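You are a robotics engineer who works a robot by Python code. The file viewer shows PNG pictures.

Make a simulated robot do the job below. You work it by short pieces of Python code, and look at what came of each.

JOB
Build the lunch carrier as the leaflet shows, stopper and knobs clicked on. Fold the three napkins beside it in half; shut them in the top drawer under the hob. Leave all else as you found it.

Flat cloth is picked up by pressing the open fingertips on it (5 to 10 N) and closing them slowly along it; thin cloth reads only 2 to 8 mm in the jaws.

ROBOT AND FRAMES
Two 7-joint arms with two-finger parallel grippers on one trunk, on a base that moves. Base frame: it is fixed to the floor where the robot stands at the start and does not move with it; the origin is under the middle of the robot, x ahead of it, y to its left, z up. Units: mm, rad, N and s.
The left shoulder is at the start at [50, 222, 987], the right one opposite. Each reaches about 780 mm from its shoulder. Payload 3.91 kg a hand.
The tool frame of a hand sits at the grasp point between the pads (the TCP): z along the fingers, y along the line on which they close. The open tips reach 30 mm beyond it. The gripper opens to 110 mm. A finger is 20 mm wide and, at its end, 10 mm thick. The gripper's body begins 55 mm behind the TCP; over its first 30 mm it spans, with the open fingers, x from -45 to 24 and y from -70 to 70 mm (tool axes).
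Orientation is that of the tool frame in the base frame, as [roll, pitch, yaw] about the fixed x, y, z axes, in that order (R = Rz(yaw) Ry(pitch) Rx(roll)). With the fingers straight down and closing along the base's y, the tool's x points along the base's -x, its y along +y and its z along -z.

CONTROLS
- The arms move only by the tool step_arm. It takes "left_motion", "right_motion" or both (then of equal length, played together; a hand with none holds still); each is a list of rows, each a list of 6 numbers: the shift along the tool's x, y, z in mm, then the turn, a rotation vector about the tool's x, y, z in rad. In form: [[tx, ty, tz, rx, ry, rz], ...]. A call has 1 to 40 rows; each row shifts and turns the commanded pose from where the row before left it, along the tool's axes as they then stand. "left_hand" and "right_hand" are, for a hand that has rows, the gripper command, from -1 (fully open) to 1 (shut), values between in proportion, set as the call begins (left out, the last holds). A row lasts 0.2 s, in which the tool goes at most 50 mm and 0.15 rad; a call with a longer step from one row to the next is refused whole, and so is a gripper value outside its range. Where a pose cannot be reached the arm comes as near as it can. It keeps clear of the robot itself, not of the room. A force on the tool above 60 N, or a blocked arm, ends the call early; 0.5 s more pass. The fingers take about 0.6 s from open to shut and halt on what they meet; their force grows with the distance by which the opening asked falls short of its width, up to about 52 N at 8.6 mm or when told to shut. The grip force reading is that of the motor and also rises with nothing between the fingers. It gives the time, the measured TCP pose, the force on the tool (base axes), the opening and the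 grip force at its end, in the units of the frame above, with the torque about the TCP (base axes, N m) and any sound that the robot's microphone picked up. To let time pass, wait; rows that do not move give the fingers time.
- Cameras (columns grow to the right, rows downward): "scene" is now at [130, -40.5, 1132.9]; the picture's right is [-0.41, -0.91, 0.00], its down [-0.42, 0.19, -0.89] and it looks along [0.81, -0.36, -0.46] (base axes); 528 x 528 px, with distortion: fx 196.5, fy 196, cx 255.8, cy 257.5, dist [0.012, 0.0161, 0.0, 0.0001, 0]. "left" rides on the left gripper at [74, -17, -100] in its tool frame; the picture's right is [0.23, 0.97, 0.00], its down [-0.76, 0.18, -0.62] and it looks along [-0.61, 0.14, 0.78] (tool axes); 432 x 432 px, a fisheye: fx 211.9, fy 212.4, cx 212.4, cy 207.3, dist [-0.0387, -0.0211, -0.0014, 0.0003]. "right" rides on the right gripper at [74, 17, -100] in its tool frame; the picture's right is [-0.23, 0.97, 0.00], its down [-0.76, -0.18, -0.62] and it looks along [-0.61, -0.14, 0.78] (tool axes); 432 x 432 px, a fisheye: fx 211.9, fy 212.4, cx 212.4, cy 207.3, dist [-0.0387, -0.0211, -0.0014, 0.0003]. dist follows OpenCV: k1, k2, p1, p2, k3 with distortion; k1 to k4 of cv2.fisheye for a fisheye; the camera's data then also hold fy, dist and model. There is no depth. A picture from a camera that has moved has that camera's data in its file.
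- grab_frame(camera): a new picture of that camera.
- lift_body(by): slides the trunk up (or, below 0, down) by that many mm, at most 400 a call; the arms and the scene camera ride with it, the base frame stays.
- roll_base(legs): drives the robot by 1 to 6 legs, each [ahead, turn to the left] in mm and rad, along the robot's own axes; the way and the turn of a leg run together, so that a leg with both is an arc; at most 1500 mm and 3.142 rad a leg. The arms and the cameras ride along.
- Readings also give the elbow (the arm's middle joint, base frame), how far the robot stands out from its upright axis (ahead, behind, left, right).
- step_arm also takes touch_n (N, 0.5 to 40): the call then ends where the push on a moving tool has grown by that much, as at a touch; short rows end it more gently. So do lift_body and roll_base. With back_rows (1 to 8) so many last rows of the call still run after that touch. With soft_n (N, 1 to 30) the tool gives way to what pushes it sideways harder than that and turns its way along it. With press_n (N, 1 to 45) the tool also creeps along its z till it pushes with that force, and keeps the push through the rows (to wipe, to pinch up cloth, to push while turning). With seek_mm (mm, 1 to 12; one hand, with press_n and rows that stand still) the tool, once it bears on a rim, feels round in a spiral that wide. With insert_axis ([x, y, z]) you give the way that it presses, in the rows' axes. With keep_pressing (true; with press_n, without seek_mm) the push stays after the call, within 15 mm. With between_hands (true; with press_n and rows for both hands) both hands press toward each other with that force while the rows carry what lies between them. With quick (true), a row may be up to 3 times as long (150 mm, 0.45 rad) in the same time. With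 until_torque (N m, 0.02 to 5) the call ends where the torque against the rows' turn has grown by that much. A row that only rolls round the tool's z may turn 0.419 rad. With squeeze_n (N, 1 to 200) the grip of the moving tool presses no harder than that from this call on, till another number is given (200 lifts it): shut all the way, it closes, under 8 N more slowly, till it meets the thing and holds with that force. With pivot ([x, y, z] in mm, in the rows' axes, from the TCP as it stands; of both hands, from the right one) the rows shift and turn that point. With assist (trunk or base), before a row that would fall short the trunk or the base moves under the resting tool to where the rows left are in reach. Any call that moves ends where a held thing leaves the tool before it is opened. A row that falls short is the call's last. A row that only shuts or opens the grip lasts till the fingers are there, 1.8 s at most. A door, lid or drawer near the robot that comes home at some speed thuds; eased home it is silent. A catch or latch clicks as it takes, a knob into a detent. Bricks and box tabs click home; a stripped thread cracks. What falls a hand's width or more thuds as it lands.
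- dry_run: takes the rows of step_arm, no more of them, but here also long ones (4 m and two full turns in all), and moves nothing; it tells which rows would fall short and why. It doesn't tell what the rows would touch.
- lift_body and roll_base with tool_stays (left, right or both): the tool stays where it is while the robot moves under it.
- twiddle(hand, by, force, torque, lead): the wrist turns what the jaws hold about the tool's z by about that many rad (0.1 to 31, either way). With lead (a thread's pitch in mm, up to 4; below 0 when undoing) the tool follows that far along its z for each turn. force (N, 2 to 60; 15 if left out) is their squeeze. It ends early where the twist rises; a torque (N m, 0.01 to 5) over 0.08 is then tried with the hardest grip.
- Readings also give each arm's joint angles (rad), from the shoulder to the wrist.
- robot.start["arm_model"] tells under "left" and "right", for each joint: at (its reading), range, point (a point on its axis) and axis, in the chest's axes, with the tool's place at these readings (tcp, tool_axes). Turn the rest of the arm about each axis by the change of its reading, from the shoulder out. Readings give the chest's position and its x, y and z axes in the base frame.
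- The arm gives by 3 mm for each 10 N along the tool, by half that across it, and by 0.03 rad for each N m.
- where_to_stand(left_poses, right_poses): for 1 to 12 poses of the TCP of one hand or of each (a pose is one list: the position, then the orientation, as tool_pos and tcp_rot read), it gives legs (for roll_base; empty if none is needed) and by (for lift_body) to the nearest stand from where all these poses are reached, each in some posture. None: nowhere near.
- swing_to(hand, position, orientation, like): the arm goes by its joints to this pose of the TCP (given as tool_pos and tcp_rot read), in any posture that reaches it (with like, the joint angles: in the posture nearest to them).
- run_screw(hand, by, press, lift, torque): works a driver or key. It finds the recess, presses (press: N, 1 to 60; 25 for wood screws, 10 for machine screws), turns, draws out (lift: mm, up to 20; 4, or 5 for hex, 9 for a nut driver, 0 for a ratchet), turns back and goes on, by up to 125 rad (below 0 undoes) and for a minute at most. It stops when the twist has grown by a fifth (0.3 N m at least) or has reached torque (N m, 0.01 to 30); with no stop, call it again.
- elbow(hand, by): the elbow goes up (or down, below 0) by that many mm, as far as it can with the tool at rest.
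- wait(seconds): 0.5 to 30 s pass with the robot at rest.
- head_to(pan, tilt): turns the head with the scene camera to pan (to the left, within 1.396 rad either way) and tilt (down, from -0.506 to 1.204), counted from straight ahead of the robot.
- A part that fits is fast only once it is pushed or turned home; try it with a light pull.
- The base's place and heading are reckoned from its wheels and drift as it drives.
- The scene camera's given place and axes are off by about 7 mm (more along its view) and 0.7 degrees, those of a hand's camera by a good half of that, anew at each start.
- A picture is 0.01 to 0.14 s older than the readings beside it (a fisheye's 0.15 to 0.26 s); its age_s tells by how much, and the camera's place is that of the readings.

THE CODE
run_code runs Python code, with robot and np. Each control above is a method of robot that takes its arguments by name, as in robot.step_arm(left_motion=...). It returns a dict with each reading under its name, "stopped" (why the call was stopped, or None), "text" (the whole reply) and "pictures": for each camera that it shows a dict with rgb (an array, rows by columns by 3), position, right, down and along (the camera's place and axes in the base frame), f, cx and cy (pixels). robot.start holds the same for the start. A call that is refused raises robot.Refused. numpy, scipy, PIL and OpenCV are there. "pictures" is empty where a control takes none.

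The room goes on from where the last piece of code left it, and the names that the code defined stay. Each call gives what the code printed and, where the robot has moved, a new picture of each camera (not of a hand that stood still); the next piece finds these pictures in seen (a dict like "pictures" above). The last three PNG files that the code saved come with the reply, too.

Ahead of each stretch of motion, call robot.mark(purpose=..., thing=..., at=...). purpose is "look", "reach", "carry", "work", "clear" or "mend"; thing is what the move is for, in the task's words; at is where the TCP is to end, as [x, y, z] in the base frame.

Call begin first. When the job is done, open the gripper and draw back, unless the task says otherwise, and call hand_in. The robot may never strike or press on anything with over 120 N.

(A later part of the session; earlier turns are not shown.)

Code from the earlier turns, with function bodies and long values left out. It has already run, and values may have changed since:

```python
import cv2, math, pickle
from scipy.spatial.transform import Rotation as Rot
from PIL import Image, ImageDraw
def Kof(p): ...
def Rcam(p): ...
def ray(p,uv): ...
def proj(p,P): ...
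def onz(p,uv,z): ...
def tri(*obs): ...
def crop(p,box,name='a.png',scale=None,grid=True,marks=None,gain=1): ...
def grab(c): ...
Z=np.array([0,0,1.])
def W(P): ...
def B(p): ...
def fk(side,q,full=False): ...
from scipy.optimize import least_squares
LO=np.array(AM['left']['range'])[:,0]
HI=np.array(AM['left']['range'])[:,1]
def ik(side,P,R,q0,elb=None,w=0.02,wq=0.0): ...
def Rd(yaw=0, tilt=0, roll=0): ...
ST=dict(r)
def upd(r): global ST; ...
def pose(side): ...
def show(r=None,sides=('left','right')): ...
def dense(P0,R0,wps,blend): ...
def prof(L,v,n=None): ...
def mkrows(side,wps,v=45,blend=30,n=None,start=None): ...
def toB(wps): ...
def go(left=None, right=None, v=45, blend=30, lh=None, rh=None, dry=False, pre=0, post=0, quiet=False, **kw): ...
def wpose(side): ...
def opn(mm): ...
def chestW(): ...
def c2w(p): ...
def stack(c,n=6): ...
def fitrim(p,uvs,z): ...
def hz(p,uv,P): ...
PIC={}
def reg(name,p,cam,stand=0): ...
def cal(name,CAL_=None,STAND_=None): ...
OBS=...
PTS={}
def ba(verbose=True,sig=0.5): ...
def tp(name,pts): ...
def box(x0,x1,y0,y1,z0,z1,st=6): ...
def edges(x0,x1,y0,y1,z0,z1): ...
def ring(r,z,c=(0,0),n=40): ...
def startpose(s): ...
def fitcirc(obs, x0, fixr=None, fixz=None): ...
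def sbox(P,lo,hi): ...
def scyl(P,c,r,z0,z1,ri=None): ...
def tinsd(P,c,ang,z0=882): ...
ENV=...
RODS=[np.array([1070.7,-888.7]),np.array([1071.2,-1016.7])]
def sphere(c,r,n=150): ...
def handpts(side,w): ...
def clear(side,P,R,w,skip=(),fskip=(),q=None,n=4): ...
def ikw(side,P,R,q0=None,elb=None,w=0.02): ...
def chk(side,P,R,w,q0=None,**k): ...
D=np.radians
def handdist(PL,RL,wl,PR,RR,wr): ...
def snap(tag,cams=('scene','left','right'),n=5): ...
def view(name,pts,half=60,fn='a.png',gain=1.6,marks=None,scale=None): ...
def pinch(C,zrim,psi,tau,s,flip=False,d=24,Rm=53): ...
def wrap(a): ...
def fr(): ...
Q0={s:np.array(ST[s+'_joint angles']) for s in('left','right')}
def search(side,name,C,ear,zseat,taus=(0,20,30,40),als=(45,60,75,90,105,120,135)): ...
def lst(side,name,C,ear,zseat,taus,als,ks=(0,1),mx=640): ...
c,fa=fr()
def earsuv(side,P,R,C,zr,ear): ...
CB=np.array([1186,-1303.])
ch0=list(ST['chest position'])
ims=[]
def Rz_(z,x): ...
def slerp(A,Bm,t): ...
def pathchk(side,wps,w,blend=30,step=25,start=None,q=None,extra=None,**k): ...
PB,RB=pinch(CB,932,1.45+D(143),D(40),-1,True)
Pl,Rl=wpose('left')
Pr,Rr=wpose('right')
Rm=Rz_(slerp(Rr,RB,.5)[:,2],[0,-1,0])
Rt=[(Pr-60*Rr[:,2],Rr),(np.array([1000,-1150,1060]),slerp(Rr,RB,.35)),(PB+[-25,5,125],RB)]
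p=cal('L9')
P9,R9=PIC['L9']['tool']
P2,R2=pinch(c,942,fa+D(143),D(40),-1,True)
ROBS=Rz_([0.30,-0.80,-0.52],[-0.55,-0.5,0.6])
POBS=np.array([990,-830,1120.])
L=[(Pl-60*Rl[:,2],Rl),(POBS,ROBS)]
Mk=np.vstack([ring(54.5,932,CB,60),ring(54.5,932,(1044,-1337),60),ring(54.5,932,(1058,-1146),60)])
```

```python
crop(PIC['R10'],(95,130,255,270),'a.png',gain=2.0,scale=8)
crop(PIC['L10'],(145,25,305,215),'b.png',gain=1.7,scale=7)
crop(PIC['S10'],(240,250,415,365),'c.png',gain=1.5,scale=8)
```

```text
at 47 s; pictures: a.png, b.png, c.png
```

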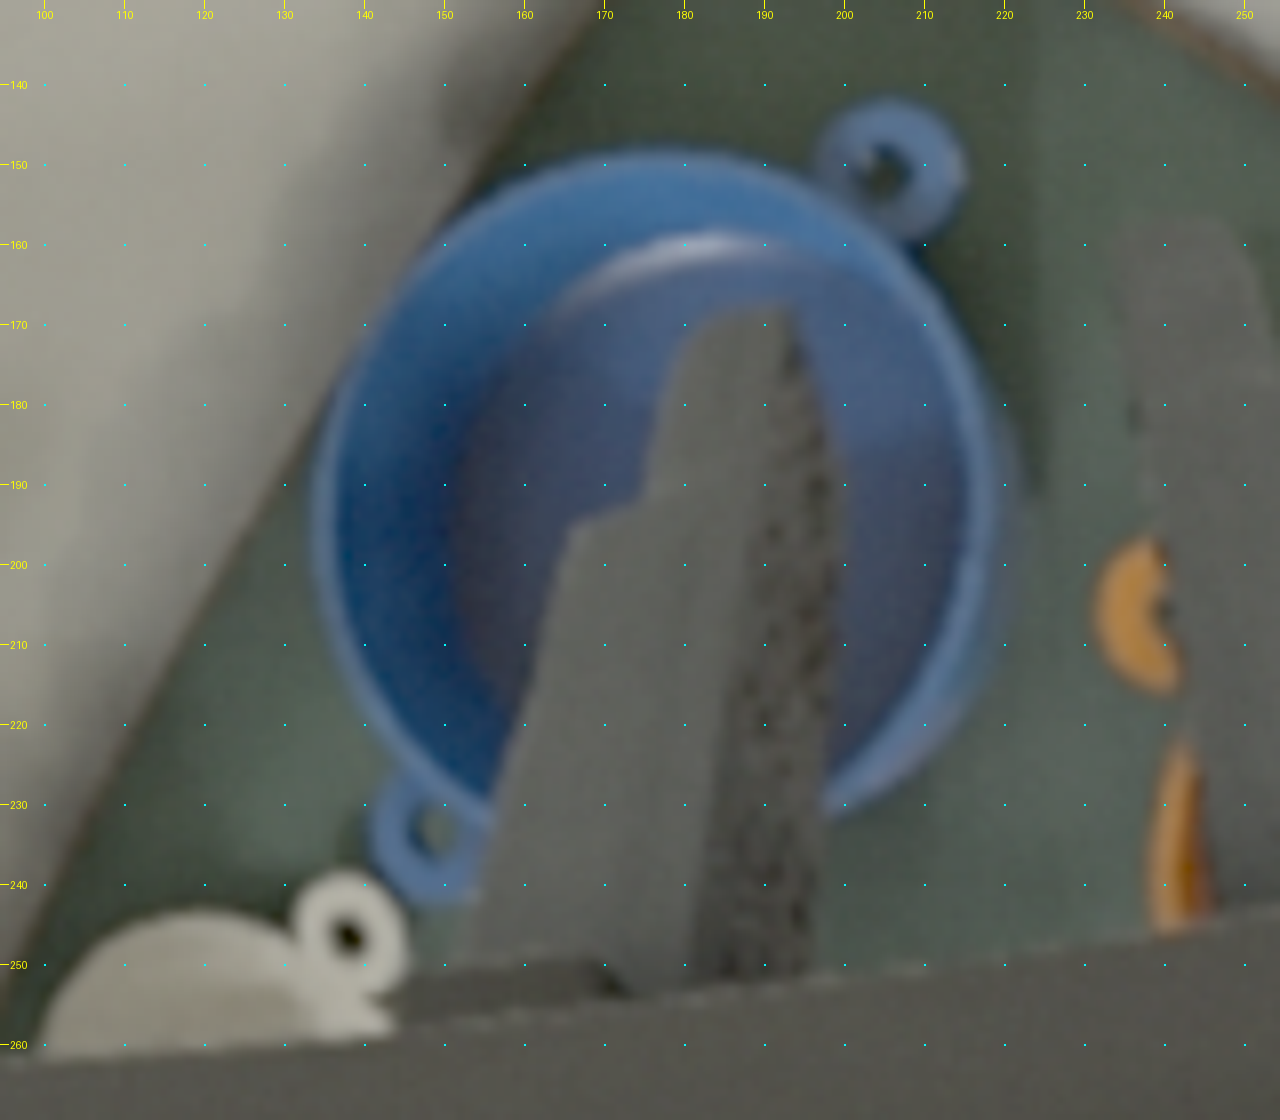

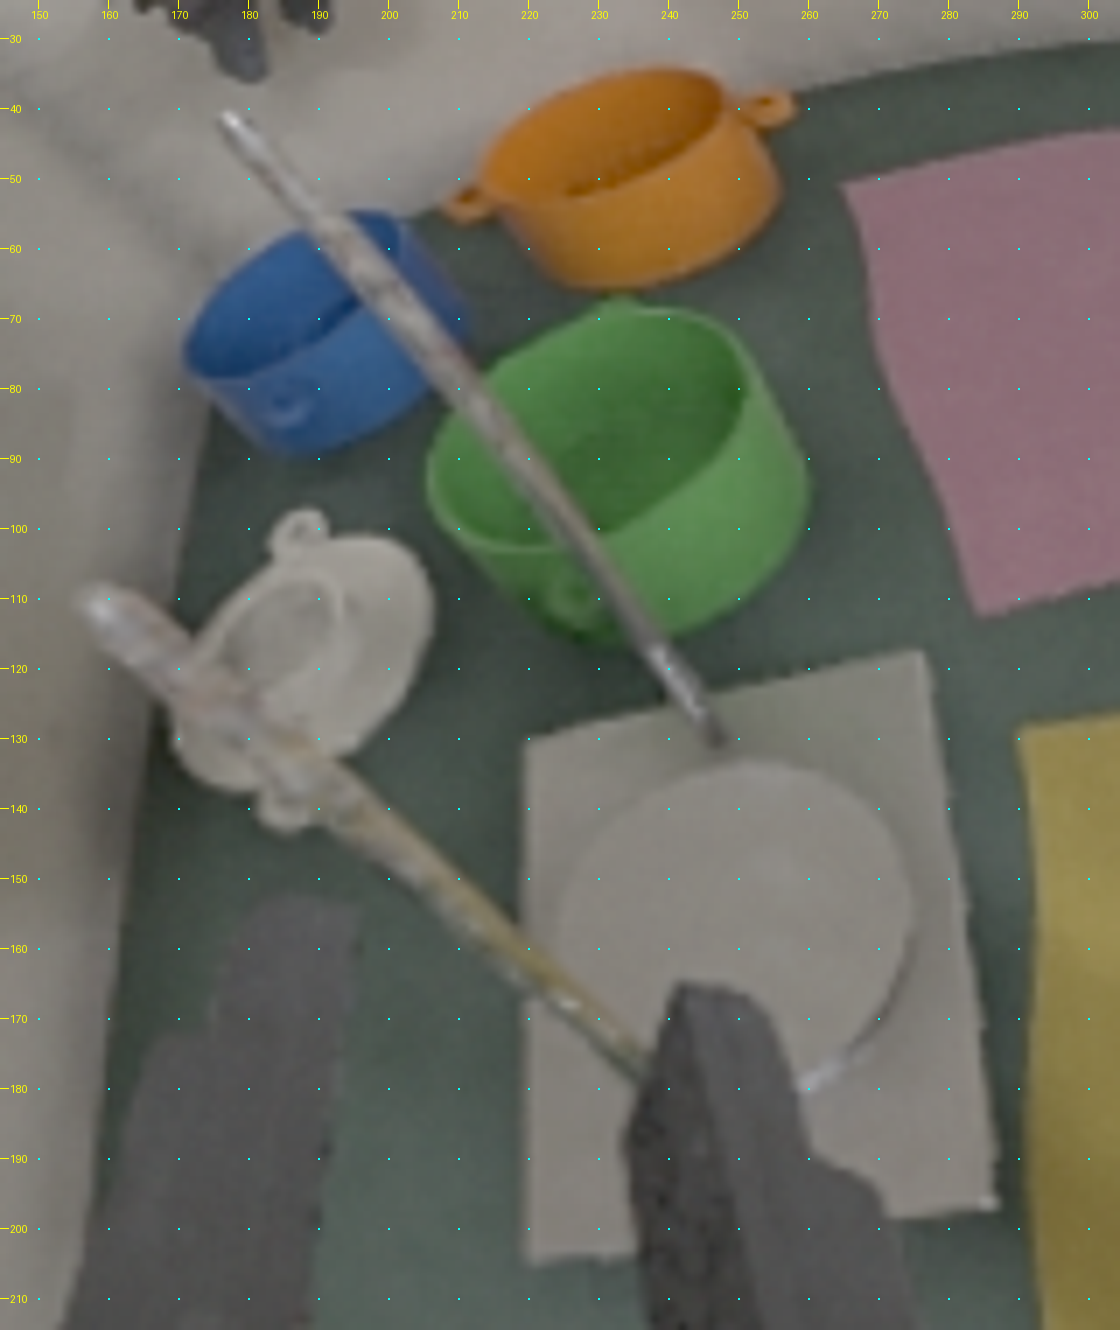

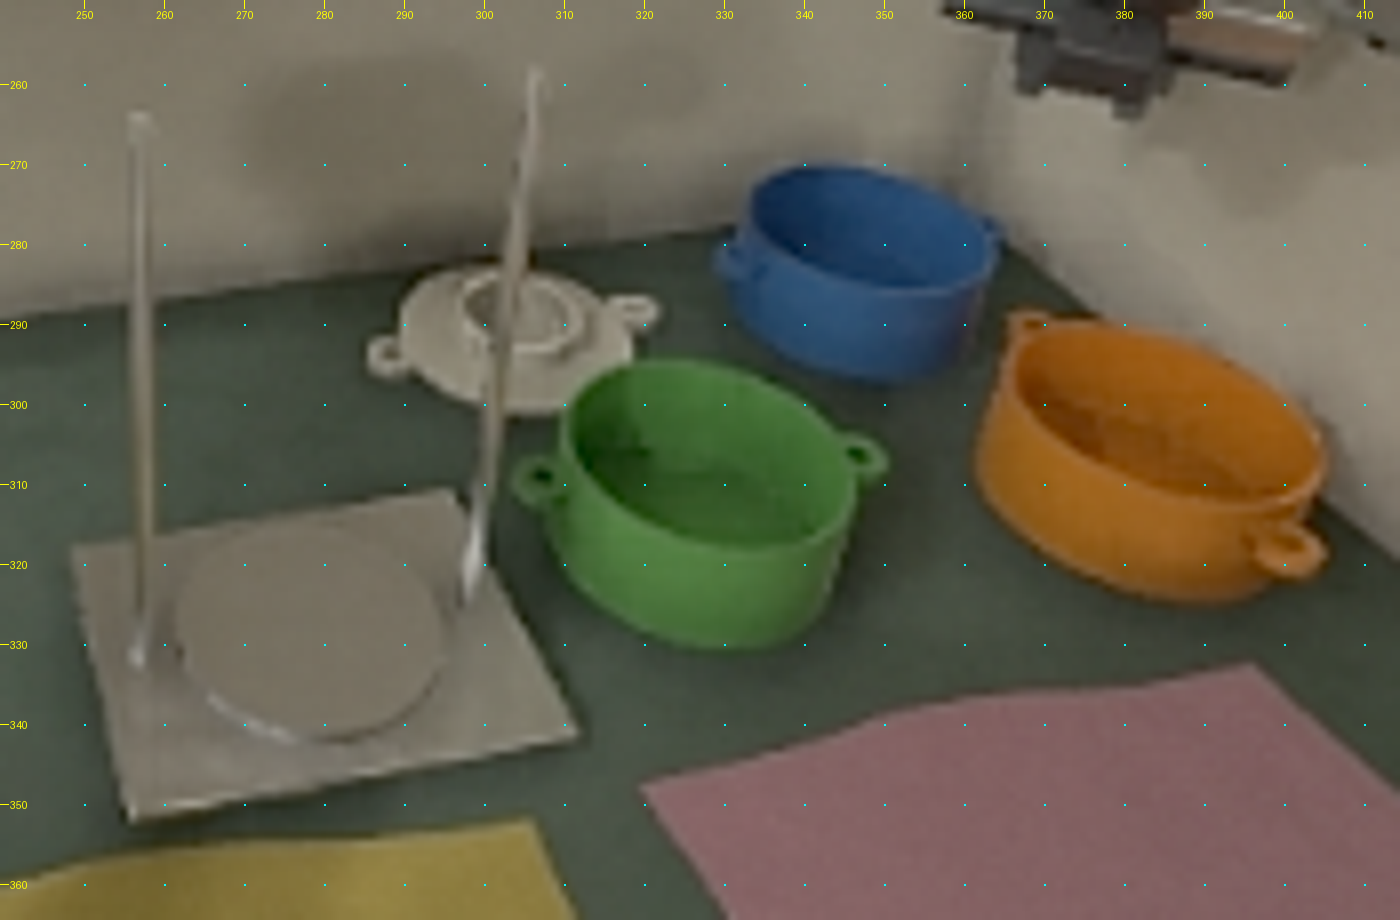

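```python
OBS['L10']=dict(tL=(158.3,110.3),tR=(177,41.3),qBR=(219.3,130.2),qFR=(276.7,117.3),qFL=(287,197),qBL=(219.5,205.2),bR2=(246.7,130.5),yBR=(290,128.5),kBL=(284,112.7),kBR=(264.7,50.7),oF=(211.3,53.3),oN=(254,39),lidR=(187.3,99.8),blL=(185,82.5),gL=(226.3,108.7))
OBS['S10']=dict(tL=(256.8,263.7),tR=(306.3,258.3),qBR=(296,310.3),qFR=(311.7,341),qFL=(255.5,352),qBL=(248.3,317.8),bR2=(297.8,324),yBR=(306,351.8),kBL=(319.5,348),kBR=(396.3,332.2),oF=(368,289.8),oN=(401,317.7),lidR=(318.7,288),lidL=(287.7,293.5),blL=(331.3,281),gL=(307.2,308.8),gR=(346.8,306.2))
OBS['R10']=dict(lidR=(138,246.3),blL=(148.7,233.3),oF=(240,206))
OBS['R7'].pop('lidL')
ba()
print(fitcirc([('R10',[(133.3,192),(140,171),(155,154.5),(177,147.8),(196,152),(212,166.5),(218.7,190),(214,214),(138,216),(146,226.5)]),('S10',[(331.8,277),(336,271.5),(343,270),(355,272.5),(363.3,280),(360,285),(352,286),(340,283.5)]),('L10',[(170.5,75),(178,64.5),(187,58),(197,54.7),(177,78.7),(188,75.7)])],[1186,-1303,932,54.5]))
print(onz(cal('R10'),(205.8,150.8),921))
print('orange',fitcirc([('S10',[(365,294),(376,289.5),(392,293.5),(405.3,306),(400,312),(390,312.3),(376,307)]),('L10',[(213,50),(222,40),(238,34.3),(248,38),(240,47),(224,53.3)])],[1044,-1337,932,54.5]))
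print('green',fitcirc([('S10',[(309.3,303),(314,296),(323,294.3),(336,298),(346.5,311),(342,316.5),(333,318),(319,314)]),('L10',[(205.3,93),(222,73.5),(238,68.3),(251.3,78),(243,92),(218,103)]),('R7',[(60,87.3),(100,96),(128.7,132),(110,160),(60,170.3),(20,159.5)])],[1058,-1146,932,54.5]))
```

```text
rms 0.28 []
scene [-6.2 -1.3 -3.9 -3.4  3.6  8.5] +- [2.  1.8 1.2 2.9 2.5 1.9]
left [ -0.3   0.3   1.4 -15.1   5.9  -2.5] +- [0.7 0.9 0.7 2.4 1.7 1.4]
right [-2.8  0.6  1.  -3.4 -5.   1.1] +- [0.9 1.  0.9 2.3 1.9 1.6]
{0: array([0., 0., 0.]), 1: array([-1.716, -0.896,  0.001])}
bFL [1181.7 -615.4  885.9]; bR2 [ 1039.1 -1041.8   892.2]; blL [ 1186.7 -1235.6   922.6]; cup [1024.6 -651.7  913.1]; gL [ 1067.7 -1083.5   922.5]; hL [1210.4 -651.6  894.7]; hR [1212.4 -779.7  893.6]; k1 [1024.4 -563.   897.6]; k2 [ 994.7 -514.9  898.5]; kBL [  959.  -1075.6   880.7]; kBR [  964.1 -1326.5   880.4]; lidL [ 1197.7 -1067.2   884.3]; lidR [ 1199.  -1195.4   890.5]; oF [ 1110.7 -1334.9   924.3]; oN [  979.6 -1342.5   922.2]; pBL [1138.4 -872.6  887.5]; pBR [ 1138.5 -1039.7   887.6]; pFL [1015.4 -873.1  886.9]; pFR [ 1015.9 -1038.4   885.8]; qBL [1097.5 -895.1  891. ]; qBR [ 1101.9 -1062.2   887.8]; qFL [ 973.6 -896.   891.3]; qFR [  974.3 -1058.1   892.9]; rLb [1075.9 -890.   888.4]; rLt [1073.8 -890.1 1129.3]; rRb [ 1075.5 -1020.2   889.2]; rRt [ 1072.9 -1017.   1130.8]; stop [1022.3 -815.1  897.1]; tL [1036.4 -913.3 1129.4]; tR [ 1038.8 -1041.7  1128.6]; wBL [ 960.3 -473.4  880.6]; wBR [ 960.6 -724.6  880.3]; yBL [ 967.2 -782.   880.6]; yBR [  953.9 -1033.8   880.6]; (array([ 1185.7, -1301. ,   932.5,    56.6]), np.float64(0.45))
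[ 1185.936 -1367.062   921.   ]
orange (array([ 1048. , -1343.4,   931. ,    54.8]), np.float64(0.43))
green (array([ 1059.4, -1148.1,   934.1,    54.8]), np.float64(0.44))
at 47 s; pictures: none, as the robot has not moved
```

```python
def tinsd(P,c,ang,z0=880.5):
    e=65*np.array([np.cos(ang),np.sin(ang)]);c=np.array(c)
    return np.minimum.reduce([scyl(P,c,55,z0,z0+52),scyl(P,c+e,12,z0+33,z0+42),scyl(P,c-e,12,z0+33,z0+42)])
TIN=dict(blue=(np.array([1186,-1301.3]),D(89.7)),orange=(np.array([1045.5,-1339.]),D(3.3)),green=(np.array([1059.4,-1148.]),D(82.6)),red=(np.array([1141,-524.]),.17))
for k in TIN: ENV[k]=(lambda k:lambda P:tinsd(P,*TIN[k]))(k)
RODS[0]=PTS['tL'][:2].copy();RODS[1]=PTS['tR'][:2].copy()
ENV['rodL']=lambda P:scyl(P,RODS[0],4,882,1129);ENV['rodR']=lambda P:scyl(P,RODS[1],4,882,1129)
ENV['lid']=lambda P:scyl(P,(1198,-1131),56,880,904)
c,fa=fr();print(c,np.degrees(fa))
CB,eb=TIN['blue']
for al in(138,142,146,150):
    P,R=pinch(CB,932.5,eb+D(al),D(40),-1,True,Rm=53.5);P2,R2=pinch(c,944,fa+D(al),D(40),-1,True,Rm=53.5)
    print(al,P.round(),clear('right',P,R,20,fskip=('blue',),n=3),clear('right',P2,R2,20,skip=('blue',),n=3))
```

```text
[1037.584 -977.531] 91.0544394255778
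138 [ 1146. -1335.   931.] [(6.9, 'fing', 'orange'), (12.2, 'body', 'orange'), (20.1, 'fing', 'table')] [(19.4, 'fing', 'rodR'), (25.3, 'body', 'rodL'), (31.5, 'cam', 'rodR')]
142 [ 1149. -1338.   931.] [(11.1, 'fing', 'orange'), (12.2, 'body', 'orange'), (20.1, 'fing', 'table')] [(17.1, 'fing', 'rodR'), (27.7, 'cam', 'rodR'), (28.1, 'body', 'rodL')]
146 [ 1152. -1340.   931.] [(12.2, 'body', 'orange'), (14.9, 'fing', 'orange'), (20.1, 'fing', 'table')] [(13.6, 'fing', 'rodR'), (24.0, 'cam', 'rodR'), (30.8, 'body', 'rodL')]
150 [ 1154. -1343.   931.] [(12.2, 'body', 'orange'), (18.5, 'fing', 'orange'), (20.1, 'fing', 'table')] [(9.1, 'fing', 'rodR'), (20.3, 'cam', 'rodR'), (31.6, 'fing', 'table')]
at 47 s; pictures: none, as the robot has not moved
```

```python
PB,RB=pinch(CB,932.5,eb+D(140),D(40),-1,True,d=25,Rm=53.5)
pathchk('right',[(PB+Z*55,RB),(PB+Z*30,RB)],20,step=15,fskip=('blue',))
r=go(right=[(PB+Z*60,RB),(PB+Z*32,RB)],rh=opn(20),v=30,blend=15,quiet=True)
r=go(right=[(PB,RB)],v=6,touch_n=8)
if r['stopped'] is None:
    snap('11',('right',),3)
    crop(PIC['R11'],(60,100,300,300),'a.png',gain=2.0,marks=proj(cal('R11'),ring(55,932.5,CB,60)))
```

```text
right len 102 ikerr 0 qend [ 1.22  0.64 -1.18  0.64  0.77 -0.92 -2.32] limit margin [1.64 1.05 1.39 0.61 2.09 0.78 0.68] elb [  772. -1216.  1145.] 
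    [((28.0, 0.99), ('fing', 'orange')), ((41.2, 0.99), ('body', 'orange')), ((46.2, 0.99), ('body', 'blue')), ((49.0, 0.88), ('body', 'side')), ((53.7, 0.88), ('cam', 'side'))]
t 50.8 stopped: None | base [132.9, -949.7, -0.454] chest [132.3, -950.3, 1223.1] out [700.0, 290.0, 290.0, 530.0]
  right W [ 1147.8 -1337.9   930.3] z [ 0.493 -0.418 -0.763] y [-0.645 -0.764  0.001] F [ 2.3  0.1 -0.2] T [ 0.    0.47 -0.02] w 19.7 g 0.1 elb [  777. -1203.  1133.] q [1.183, 0.592, -1.162, 0.539, 0.757, -0.834, -2.342]
  >> right joints allow a turn about the tool's z of: [5.585, -0.698]
at 51 s; pictures: scene, right, a.png
```

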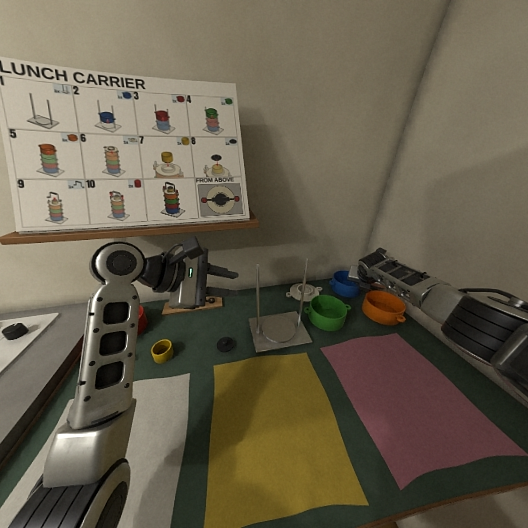

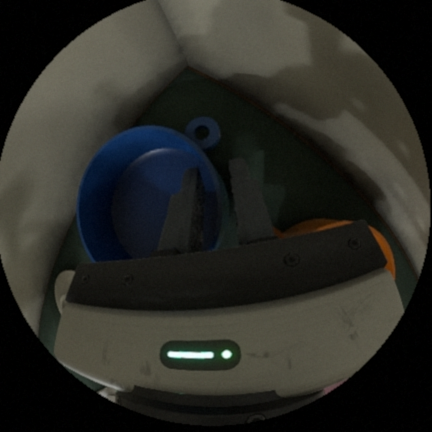

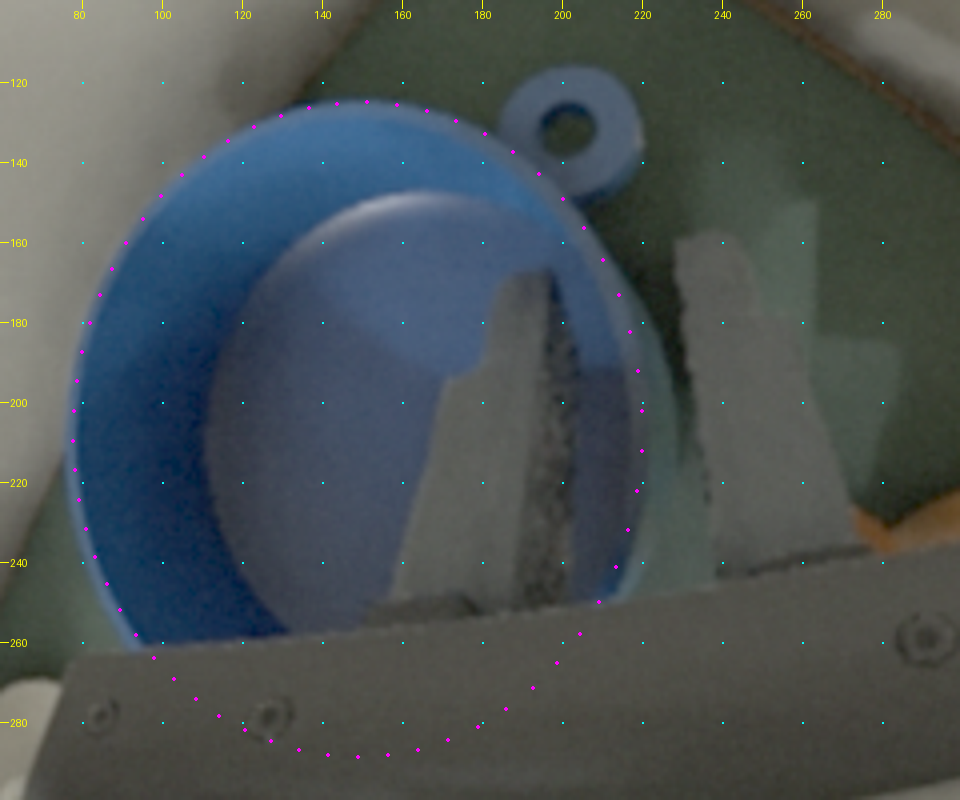

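```python
def grip(side,val,sq=None,n=4,quiet=False):
    a={side+'_motion':[[0.]*6]*n,side+'_hand':val}
    if sq: a['squeeze_n']=sq
    r=upd(robot.step_arm(**a))
    if not quiet: show(r,[side])
    return r
r=grip('right',1,35)
snap('12',('right',),5)
crop(PIC['R12'],(60,100,300,300),'a.png',gain=2.0,marks=proj(cal('R12'),ring(55,932.5,CB,60)))
```

```text
t 52.2 stopped: None | base [132.9, -949.7, -0.454] chest [132.4, -950.3, 1223.1] out [700.0, 290.0, 290.0, 530.0]
  right W [ 1148.3 -1337.3   930.6] z [ 0.495 -0.416 -0.763] y [-0.644 -0.765 -0.   ] F [ 2.4  0.7 -0.3] T [ 0.03  0.32 -0.11] w 6.7 g 39.7 elb [  777. -1203.  1133.] q [1.183, 0.592, -1.161, 0.539, 0.759, -0.834, -2.344]
  >> right joints allow a turn about the tool's z of: [5.585, -0.698]
at 52 s; pictures: scene, right, a.png
```

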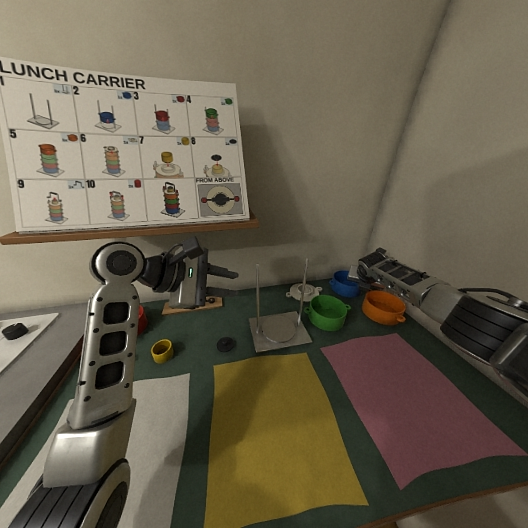

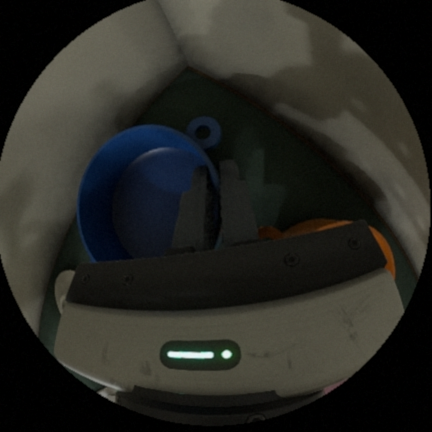

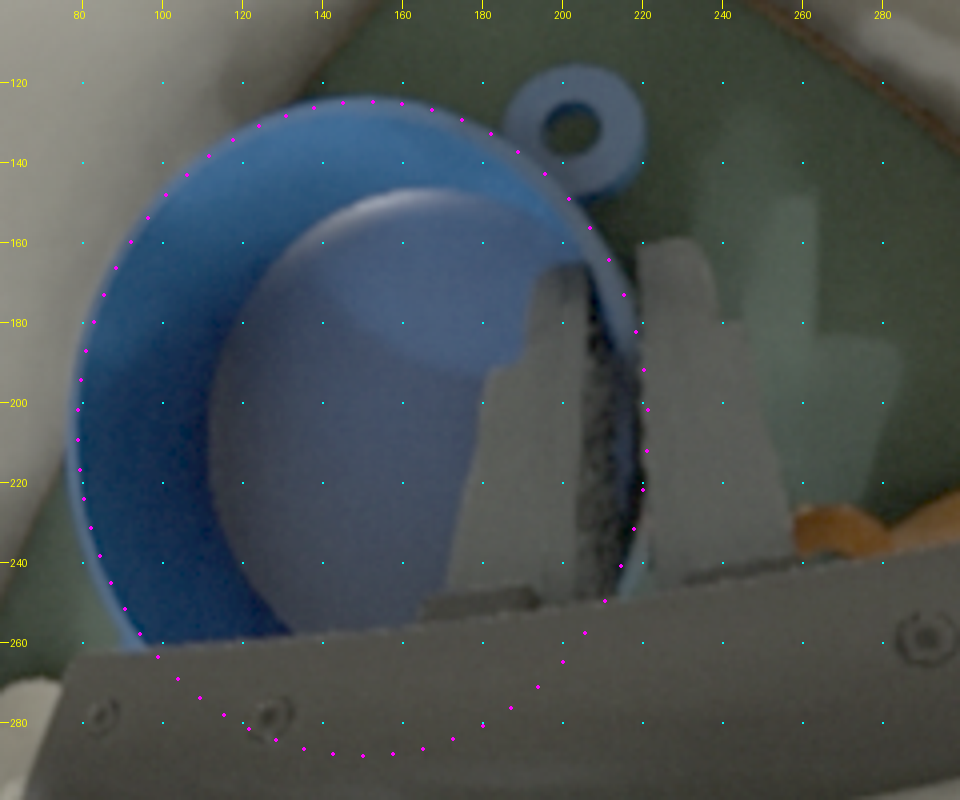

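```python
from scipy.ndimage import map_coordinates, gaussian_filter
def hits(o,d,parts):
    h=np.zeros(len(d),bool)
    dz=np.where(abs(d[:,2])<1e-6,1e-6,d[:,2])
    for cx,cy,ro,ri,z0,z1 in parts:
        t0=(z0-o[2])/dz;t1=(z1-o[2])/dz;ta=np.maximum(np.minimum(t0,t1),0);tb=np.maximum(t0,t1)
        oo=o[:2]-[cx,cy];dd=d[:,:2];tc=np.clip(-(dd@oo)/np.maximum((dd**2).sum(1),1e-12),ta,tb)
        f=lambda t:np.linalg.norm(oo+dd*t[:,None],axis=1)
        h|=(tb>0)&(f(tc)<ro)&(np.maximum(f(ta),f(tb))>ri)
    return h
def handmask(name,w,side=None):
    p=cal(name);m=np.zeros(p['rgb'].shape[:2],np.uint8)
    if p['cam']=='scene': return m>0
    P,R=PIC[name]['tool'];h=w/2+2
    for bx in [(-10,10,s*(h-2),s*(h+10),5,30) for s in(-1,1)]+[(-10,10,s*(h-2),s*(h+15),-55,6) for s in(-1,1)]+[(-24,24,-70,70,-75,-55)]:
        uv=proj(p,P+edges(*bx)@R.T);uv=uv[np.abs(uv).max(1)<1500]
        cv2.fillConvexPoly(m,cv2.convexHull(uv.astype(np.int32)),1)
    m[300:]=1
    yy,xx=np.mgrid[:432,:432];m[np.hypot(xx-214,yy-210)>208]=1
    return cv2.dilate(m,np.ones((9,9),np.uint8))>0
def curves(parts,n=1.0):
    out=[]
    for i,(cx,cy,ro,ri,z0,z1) in enumerate(parts):
        for j,(r_,sg) in enumerate(((ro,1),(ri,-1))):
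            if r_<=0: continue
            k=int(np.clip(r_*2.2*n,28,120));a=np.arange(k)*2*np.pi/k
            for z in(z0,z1): out.append(np.c_[cx+r_*np.cos(a),cy+r_*np.sin(a),np.full(k,float(z)),-np.sin(a),np.cos(a),np.zeros(k)])
    return np.vstack(out)
def sidelines(parts,o):
    out=[]
    for cx,cy,ro,ri,z0,z1 in parts:
        v=o[:2]-[cx,cy];dn=np.linalg.norm(v);a0=np.arctan2(v[1],v[0]);da=np.arccos(np.clip(ro/max(dn,1e-6),-1,1));k=int(np.clip((z1-z0)/2,4,40))
        for s in(1,-1):
            a=a0+s*da;out.append(np.c_[np.full(k,cx+ro*np.cos(a)),np.full(k,cy+ro*np.sin(a)),np.linspace(z0,z1,k+2)[1:-1],np.zeros((k,2)),np.ones(k)])
    return np.vstack(out)
def fitobj(views,model,P0,R0,g0=(),sp=(3,3,3),sr=(.03,.03,.05),sg=None,rngs=(4,3,2,1.5),draw=None,thr=6,gain=1.9,verbose=True):
    # views: (picture, opening, (Pf,Rf) frame in which the pose is given or None[, boxes to ignore])
    g0=np.array(g0,float);x=np.zeros(6+len(g0));S=np.r_[sp,sr,np.ones(len(g0))*2 if sg is None else sg]
    def posef(x): return P0+x[:3],R0@Rot.from_rotvec(x[3:6]).as_matrix()
    VV=[]
    for v in views:
        m=handmask(v[0],v[1]) if v[1] is not None else np.zeros(PIC[v[0]]['rgb'].shape[:2],bool)
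        for b in (v[3] if len(v)>3 else []): m[b[1]:b[3],b[0]:b[2]]=True
        im=255*(PIC[v[0]]['rgb']/255.)**0.75
        VV.append((cal(v[0]),m,v[2],np.stack([gaussian_filter(im[...,k],0.5) for k in range(3)],-1)))
    def world(x,F):
        P,R=posef(x);return (P,R) if F is None else (F[0]+F[1]@P,F[1]@R)
    def samples(x,p,F,o=None):
        P,R=world(x,F);parts=model(g0+x[6:]);o=(p['position']-P)@R if o is None else o
        return P,R,parts,o,np.vstack([curves(parts),sidelines(parts,o)])
    for rng in rngs:
        data=[]
        for p,m,F,im in VV:
            P,R,parts,o,Cv=samples(x,p,F)
            uv=proj(p,P+Cv[:,:3]@R.T);t=proj(p,P+(Cv[:,:3]+.2*Cv[:,3:])@R.T)-uv;t/=np.linalg.norm(t,axis=1)[:,None]+1e-12;n=np.c_[t[:,1],-t[:,0]]
            N=im.shape[0];ok=(uv.min(1)>6)&(uv.max(1)<N-7);uv=np.clip(uv,6,N-7)
            H=lambda s:hits(o,ray(p,uv+s*n)@R,parts)
            a,b=H(.25),H(-.25);ok&=(a!=b)&(H(1.5)==a)&(H(-1.5)==b);ok&=~m[uv[:,1].round().astype(int),uv[:,0].round().astype(int)]
            idx=np.where(ok)[0];ss=np.arange(-rng-1,rng+1.01,.25);Q=uv[idx,None]+ss[None,:,None]*n[idx,None]
            pr=np.stack([map_coordinates(im[...,k],[Q[...,1],Q[...,0]],order=3,mode='nearest') for k in range(3)],-1)
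            G=pr[:,4:]-pr[:,:-4];G=G-0.5*G.mean(2,keepdims=True);G=np.linalg.norm(G,axis=2);s2=ss[2:-2]
            j=np.argmax(G*np.exp(-.5*(s2/(rng*1.3))**2),1);off=[];good=[]
            for i_,jj in enumerate(j):
                g=G[i_]
                while 0<jj<len(g)-1 and max(g[jj-1],g[jj+1])>g[jj]: jj+=1 if g[jj+1]>g[jj-1] else -1
                if 0<jj<len(g)-1 and g[jj]>thr*.5:
                    off.append(s2[jj]+.25*.5*(g[jj-1]-g[jj+1])/(g[jj-1]-2*g[jj]+g[jj+1]-1e-9));good.append(i_)
            idx=idx[good];data.append((idx,uv[idx]+np.array(off).reshape(-1,1)*n[idx],n[idx],o,len(Cv),Cv))
        def f(x):
            e=[]
            for (p,m,F,im),(idx,tg,n,o,nc,Cv0) in zip(VV,data):
                if not len(idx): continue
                P,R,parts,o,Cv=samples(x,p,F,o)
                if len(Cv)!=nc: Cv=Cv0
                e.append(((proj(p,P+Cv[idx,:3]@R.T).reshape(-1,2)-tg)*n).sum(1)/.5)
            return np.concatenate(e+[x/S])
        def loss(z):
            rho=np.array([np.log1p(z),1/(1+z),-1/(1+z)**2]);k=len(x);rho[0,-k:]=z[-k:];rho[1,-k:]=1;rho[2,-k:]=0;return rho
        s=least_squares(f,x,loss=loss,x_scale=S,diff_step=None);x=s.x
    res=f(x)[:-len(x)]*.5
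    if verbose: print('n',[len(d[0]) for d in data],'med',np.median(abs(res)).round(2),'dP',x[:3].round(2),'drot deg',np.degrees(x[3:6]).round(2),'g',(g0+x[6:]).round(2))
    if draw:
        ims=[]
        for (p,m,F,im),(idx,tg,n,o,nc,Cv0) in zip(VV,data):
            P,R,parts,o,Cv=samples(x,p,F,o);ua=proj(p,P+Cv[:,:3]@R.T);uv=ua[idx] if len(Cv)==nc and len(idx) else ua
            N=im.shape[0];lo=np.clip(ua.min(0)-8,0,N-20).astype(int);hi=np.clip(ua.max(0)+8,lo+20,N).astype(int)
            sc=max(1,int((800 if len(VV)==1 else 620 if len(VV)==2 else 460)/max(hi-lo)));crop(p,(lo[0],lo[1],hi[0],hi[1]),'/tmp/t.png',scale=sc,marks=uv,gain=gain);ims.append(Image.open('/tmp/t.png').copy())
        out=Image.new('RGB',(sum(i.width for i in ims),max(i.height for i in ims)));x0=0
        for i in ims: out.paste(i,(x0,0));x0+=i.width
        out.save(draw)
    return (*posef(x),g0+x[6:])
def tinmodel(g):
    Ro,H,E,re,rh,zt,zb=g
    return [(0,0,Ro,0,-H,0),(E,0,re,rh,zb,zt),(-E,0,re,rh,zb,zt)]
def Rzz(a): return Rot.from_euler('z',a).as_matrix()
import os;os.makedirs('/tmp',exist_ok=True)
GT=np.array([55,52,65,12,5.2,-10,-18.])
Pb,Rb,g=fitobj([('R10',26,None),('R11',20,None),('S10',None,None)],tinmodel,np.r_[CB,932.5],Rzz(eb),GT,sr=(1e-4,1e-4,.05),draw='a.png')
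print(Pb)
Pg,Rg,g2=fitobj([('R7',40,None),('R9',8,None),('R6',110,None),('L10',30,None,[(205,70,245,125)])],tinmodel,np.r_[TIN['green'][0],932.5],Rzz(TIN['green'][1]),GT,sr=(1e-4,1e-4,.05),draw='b.png')
print(Pg)
```

```text
n [172, 137, 197] med 0.31 dP [-0.73 -0.8   1.39] drot deg [-0.   -0.    0.26] g [ 54.61  50.81  63.6   11.95   5.11 -10.21 -15.33]
[ 1185.274 -1302.101   933.89 ]
n [122, 125, 206, 91] med 0.33 dP [-0.14 -0.79  0.38] drot deg [0.  0.  1.4] g [ 55.61  50.73  64.8   12.04   4.29  -8.71 -14.37]
[ 1059.26  -1148.788   932.883]
at 52 s; pictures: a.png, t.png, b.png
```

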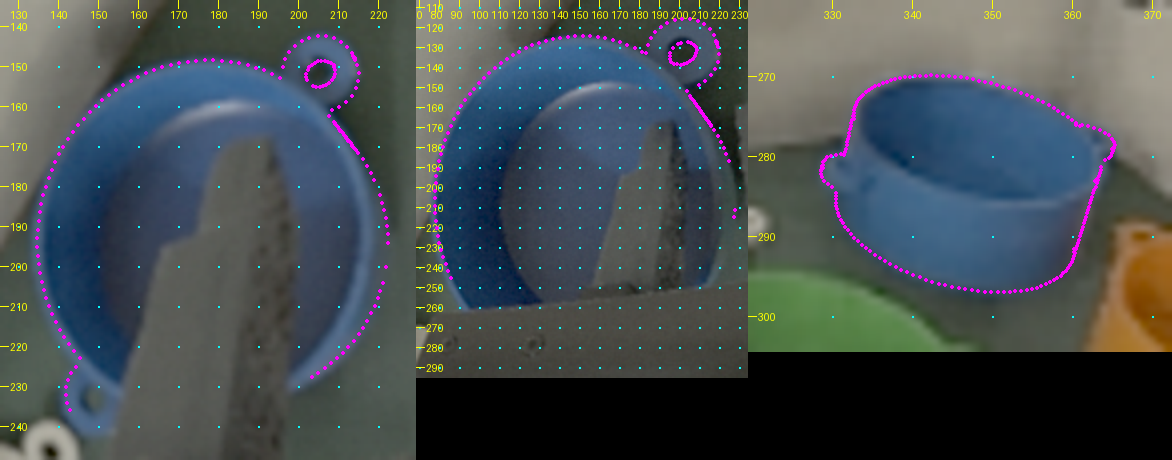

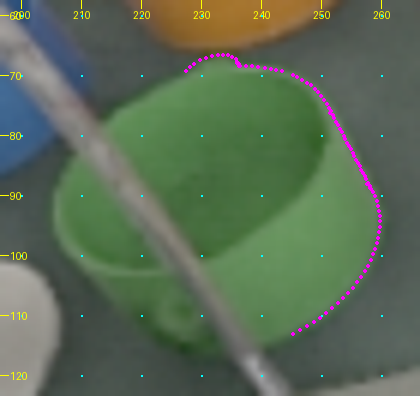

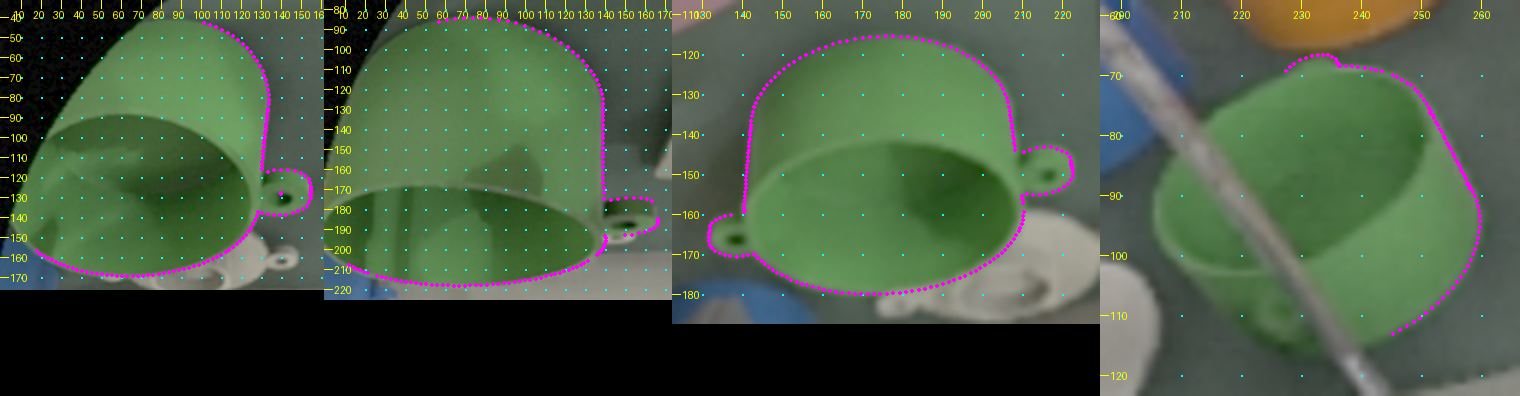

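```python
GT=np.array([55,51,64.5,12,5.1,-9.3,-15.])
TM=lambda g:tinmodel(GT)
Pb,Rb,_=fitobj([('R12',7,None)],TM,np.array([1185.3,-1302.1,933.5]),Rzz(eb),sp=(2,2,1),sr=(.005,.005,.05))
def inv(F): return -F[1].T@F[0],F[1].T
def mul(A,Bm): return A[0]+A[1]@Bm[0],A[1]@Bm[1]
HOLD={}
HOLD['right']=mul(inv(PIC['R12']['tool']),(Pb,Rb))
def toolfor(side,P,R): return mul((np.array(P,float),R),inv(HOLD[side]))
def load(side,parts):
    X=curves(parts,.6)[:,:3];X=np.vstack([X]+[ring(ro,(z0+z1)/2,(cx,cy)) for cx,cy,ro,ri,z0,z1 in parts]);return HOLD[side][0]+X@HOLD[side][1].T
c,fa=fr();Pr,Rr=wpose('right')
Ph,Rh=toolfor('right',np.r_[c,1156],Rzz(fa))
Rt=[(Pr+[-6,4,85],Rr),(Ph+[0,-110,48],Rh),(Ph+[0,0,48],Rh),(Ph,Rh)]
q=pathchk('right',Rt,8,blend=25,skip=('blue','table'),extra=load('right',TM(0)),step=12)
print([handdist(*wpose('left'),30,Ph+Z*h,Rh,8) for h in(0,48)])
go(right=Rt,dry=True,blend=25)
```

```text
n [109] med 0.18 dP [ 2.19  0.63 -1.11] drot deg [-0.25 -0.2  -1.35] g []
right len 559 ikerr 0 qend [ 1.62  0.58 -1.37  1.86  0.96 -1.94 -1.46] limit margin [1.27 0.97 1.2  0.51 1.84 0.02 0.66] elb [  795. -1201.  1239.] 
    [((5.2, 0.97), ('load', 'rodL')), ((5.2, 0.97), ('load', 'rodR')), ((9.7, 0.0), ('fing', 'orange')), ((10.9, 0.0), ('body', 'orange')), ((15.3, 0.0), ('load', 'back'))]
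[np.float64(69.0), np.float64(93.5)]
dry 14 every row is in reach
at 52 s; pictures: scene
```

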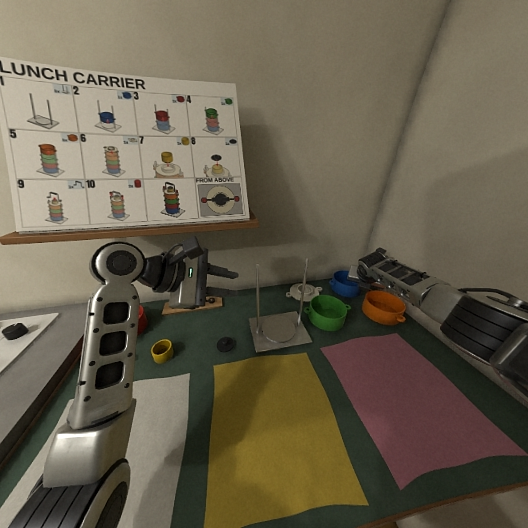

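```python
robot.mark(purpose='carry',thing='blue tin onto the rods',at=[float(x) for x in B(Ph+Z*(944-1156))])
Rt[-1]=(Ph+Z*4,Rh)
r=go(right=Rt,blend=25,v=36)
snap('13')
F=mul(PIC['R13']['tool'],HOLD['right']);print(F[0])
Pt,Rt_,_=fitobj([('R13',7,None),('L13',30,None),('S13',None,None)],TM,*F,draw='a.png',sp=(2,2,2),sr=(.02,.02,.03))
E=np.array([Pt+Rt_@[s*64.5,0,-15] for s in(1,-1)]);print(E,RODS)
T=np.array([PTS['tL'],PTS['tR']])
view('R13',T[1],45,'b.png',marks=T);view('L13',T[0],45,'c.png',marks=T)
```

```text
t 56.0 stopped: None | base [132.9, -949.7, -0.454] chest [132.6, -950.5, 1222.8] out [540.0, 290.0, 290.0, 430.0]
  right W [ 1000.9 -1015.6  1158.8] z [ 0.509 -0.395 -0.765] y [-0.609 -0.793  0.004] F [ 2.3  1.5 -1.6] T [-0.12  0.37 -0.19] w 6.7 g 39.5 elb [  784. -1203.  1290.] q [1.838, 0.597, -1.621, 1.852, 1.127, -1.789, -1.368]
  >> right joints allow a turn about the tool's z of: [4.538, -1.745]
[1038.488 -978.024 1160.331]
n [87, 103, 194] med 0.42 dP [-5.34  0.05  5.61] drot deg [0.05 0.53 2.95] g []
[[ 1028.756  -913.736  1150.472]
 [ 1037.499 -1042.436  1151.417]] [array([1036.403, -913.349]), array([ 1038.765, -1041.713])]
at 56 s; pictures: scene, right, a.png, b.png, c.png
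```

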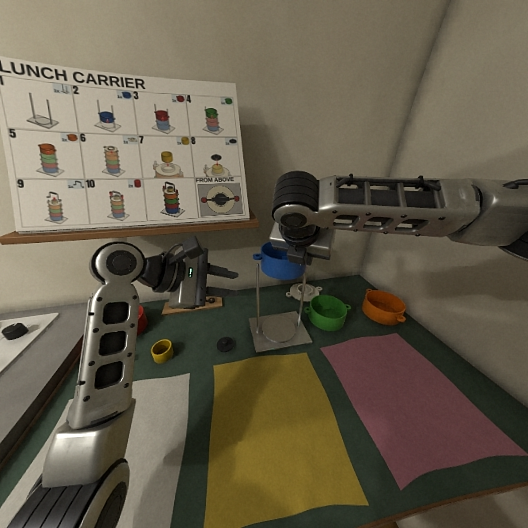

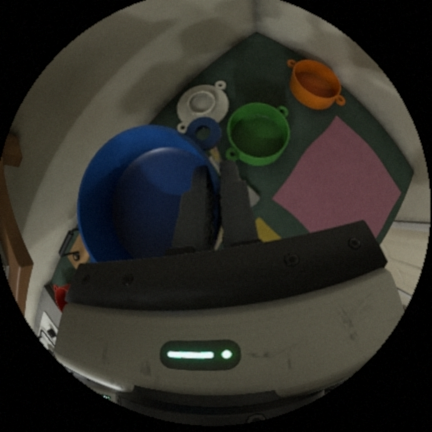

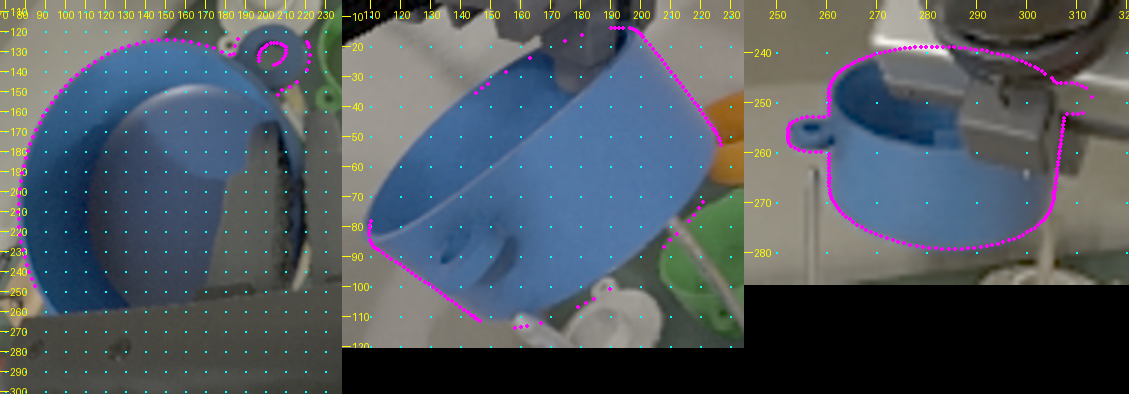

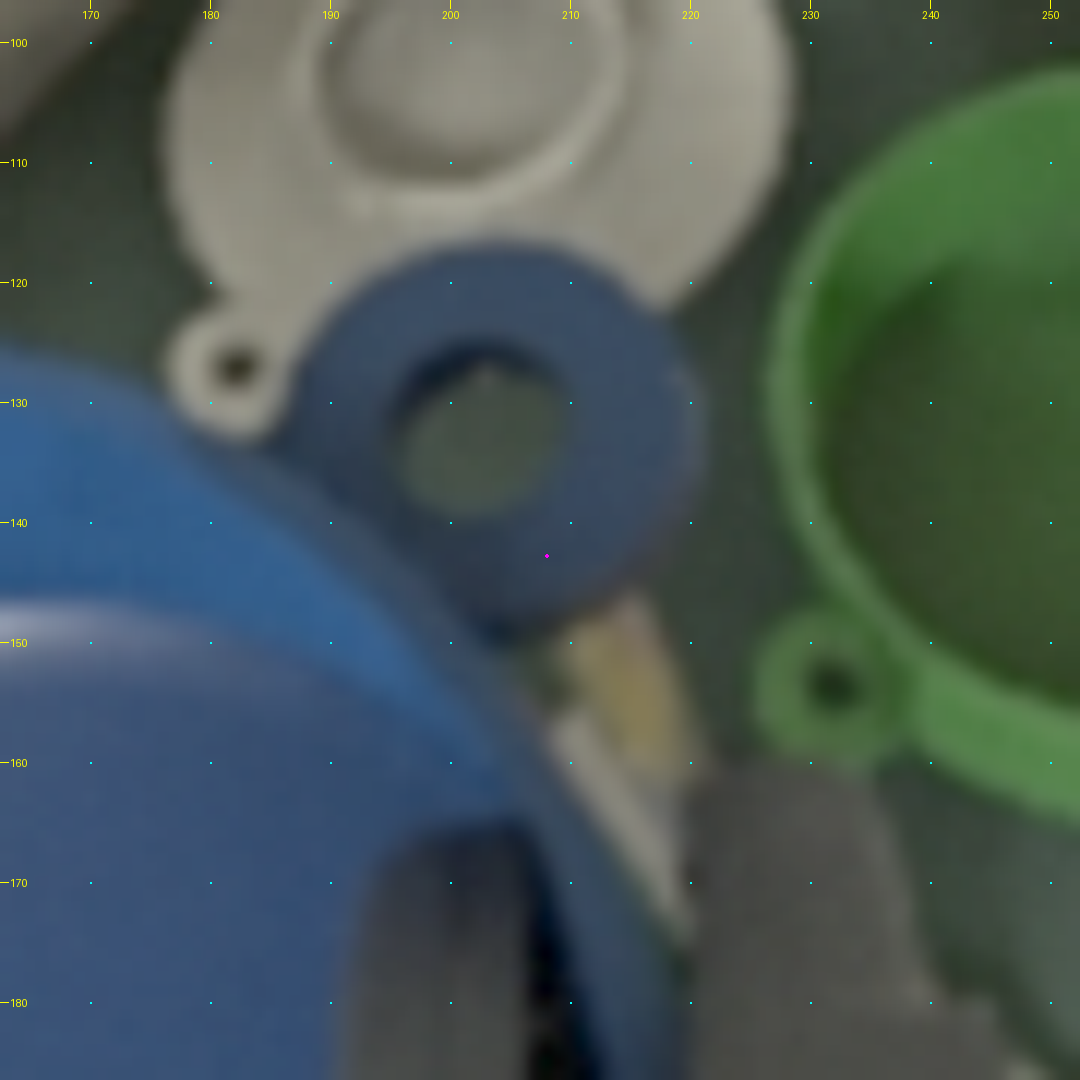

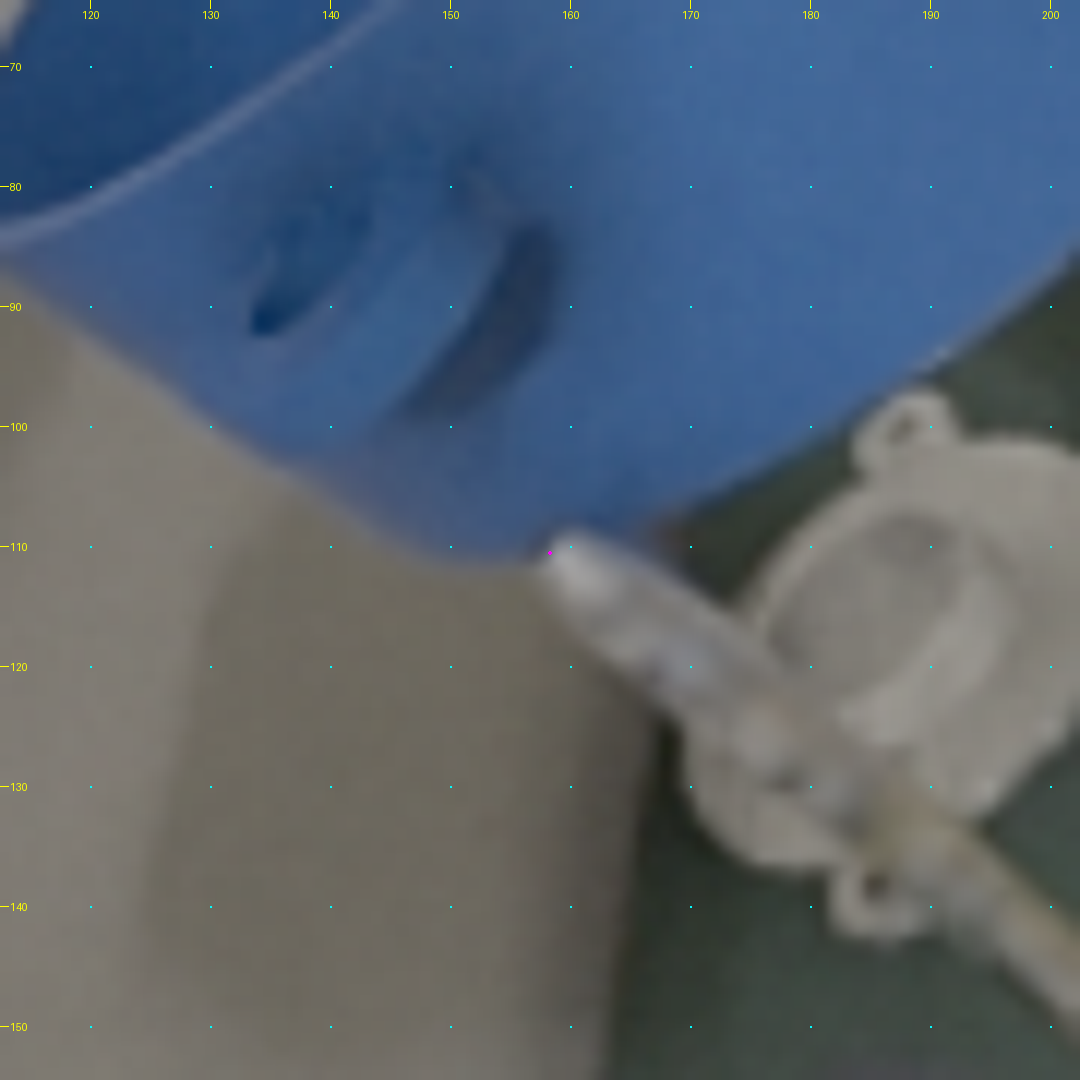

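```python
crop(PIC['R13'],(170,20,425,245),'a.png',gain=1.7,scale=5,marks=proj(cal('R13'),np.array(list(PTS.values()))))
crop(PIC['L13'],(95,0,245,135),'b.png',gain=2.0,scale=8)
crop(PIC['S13'],(240,225,330,300),'c.png',gain=1.6,scale=12)
```

```text
at 56 s; pictures: a.png, b.png, c.png
```

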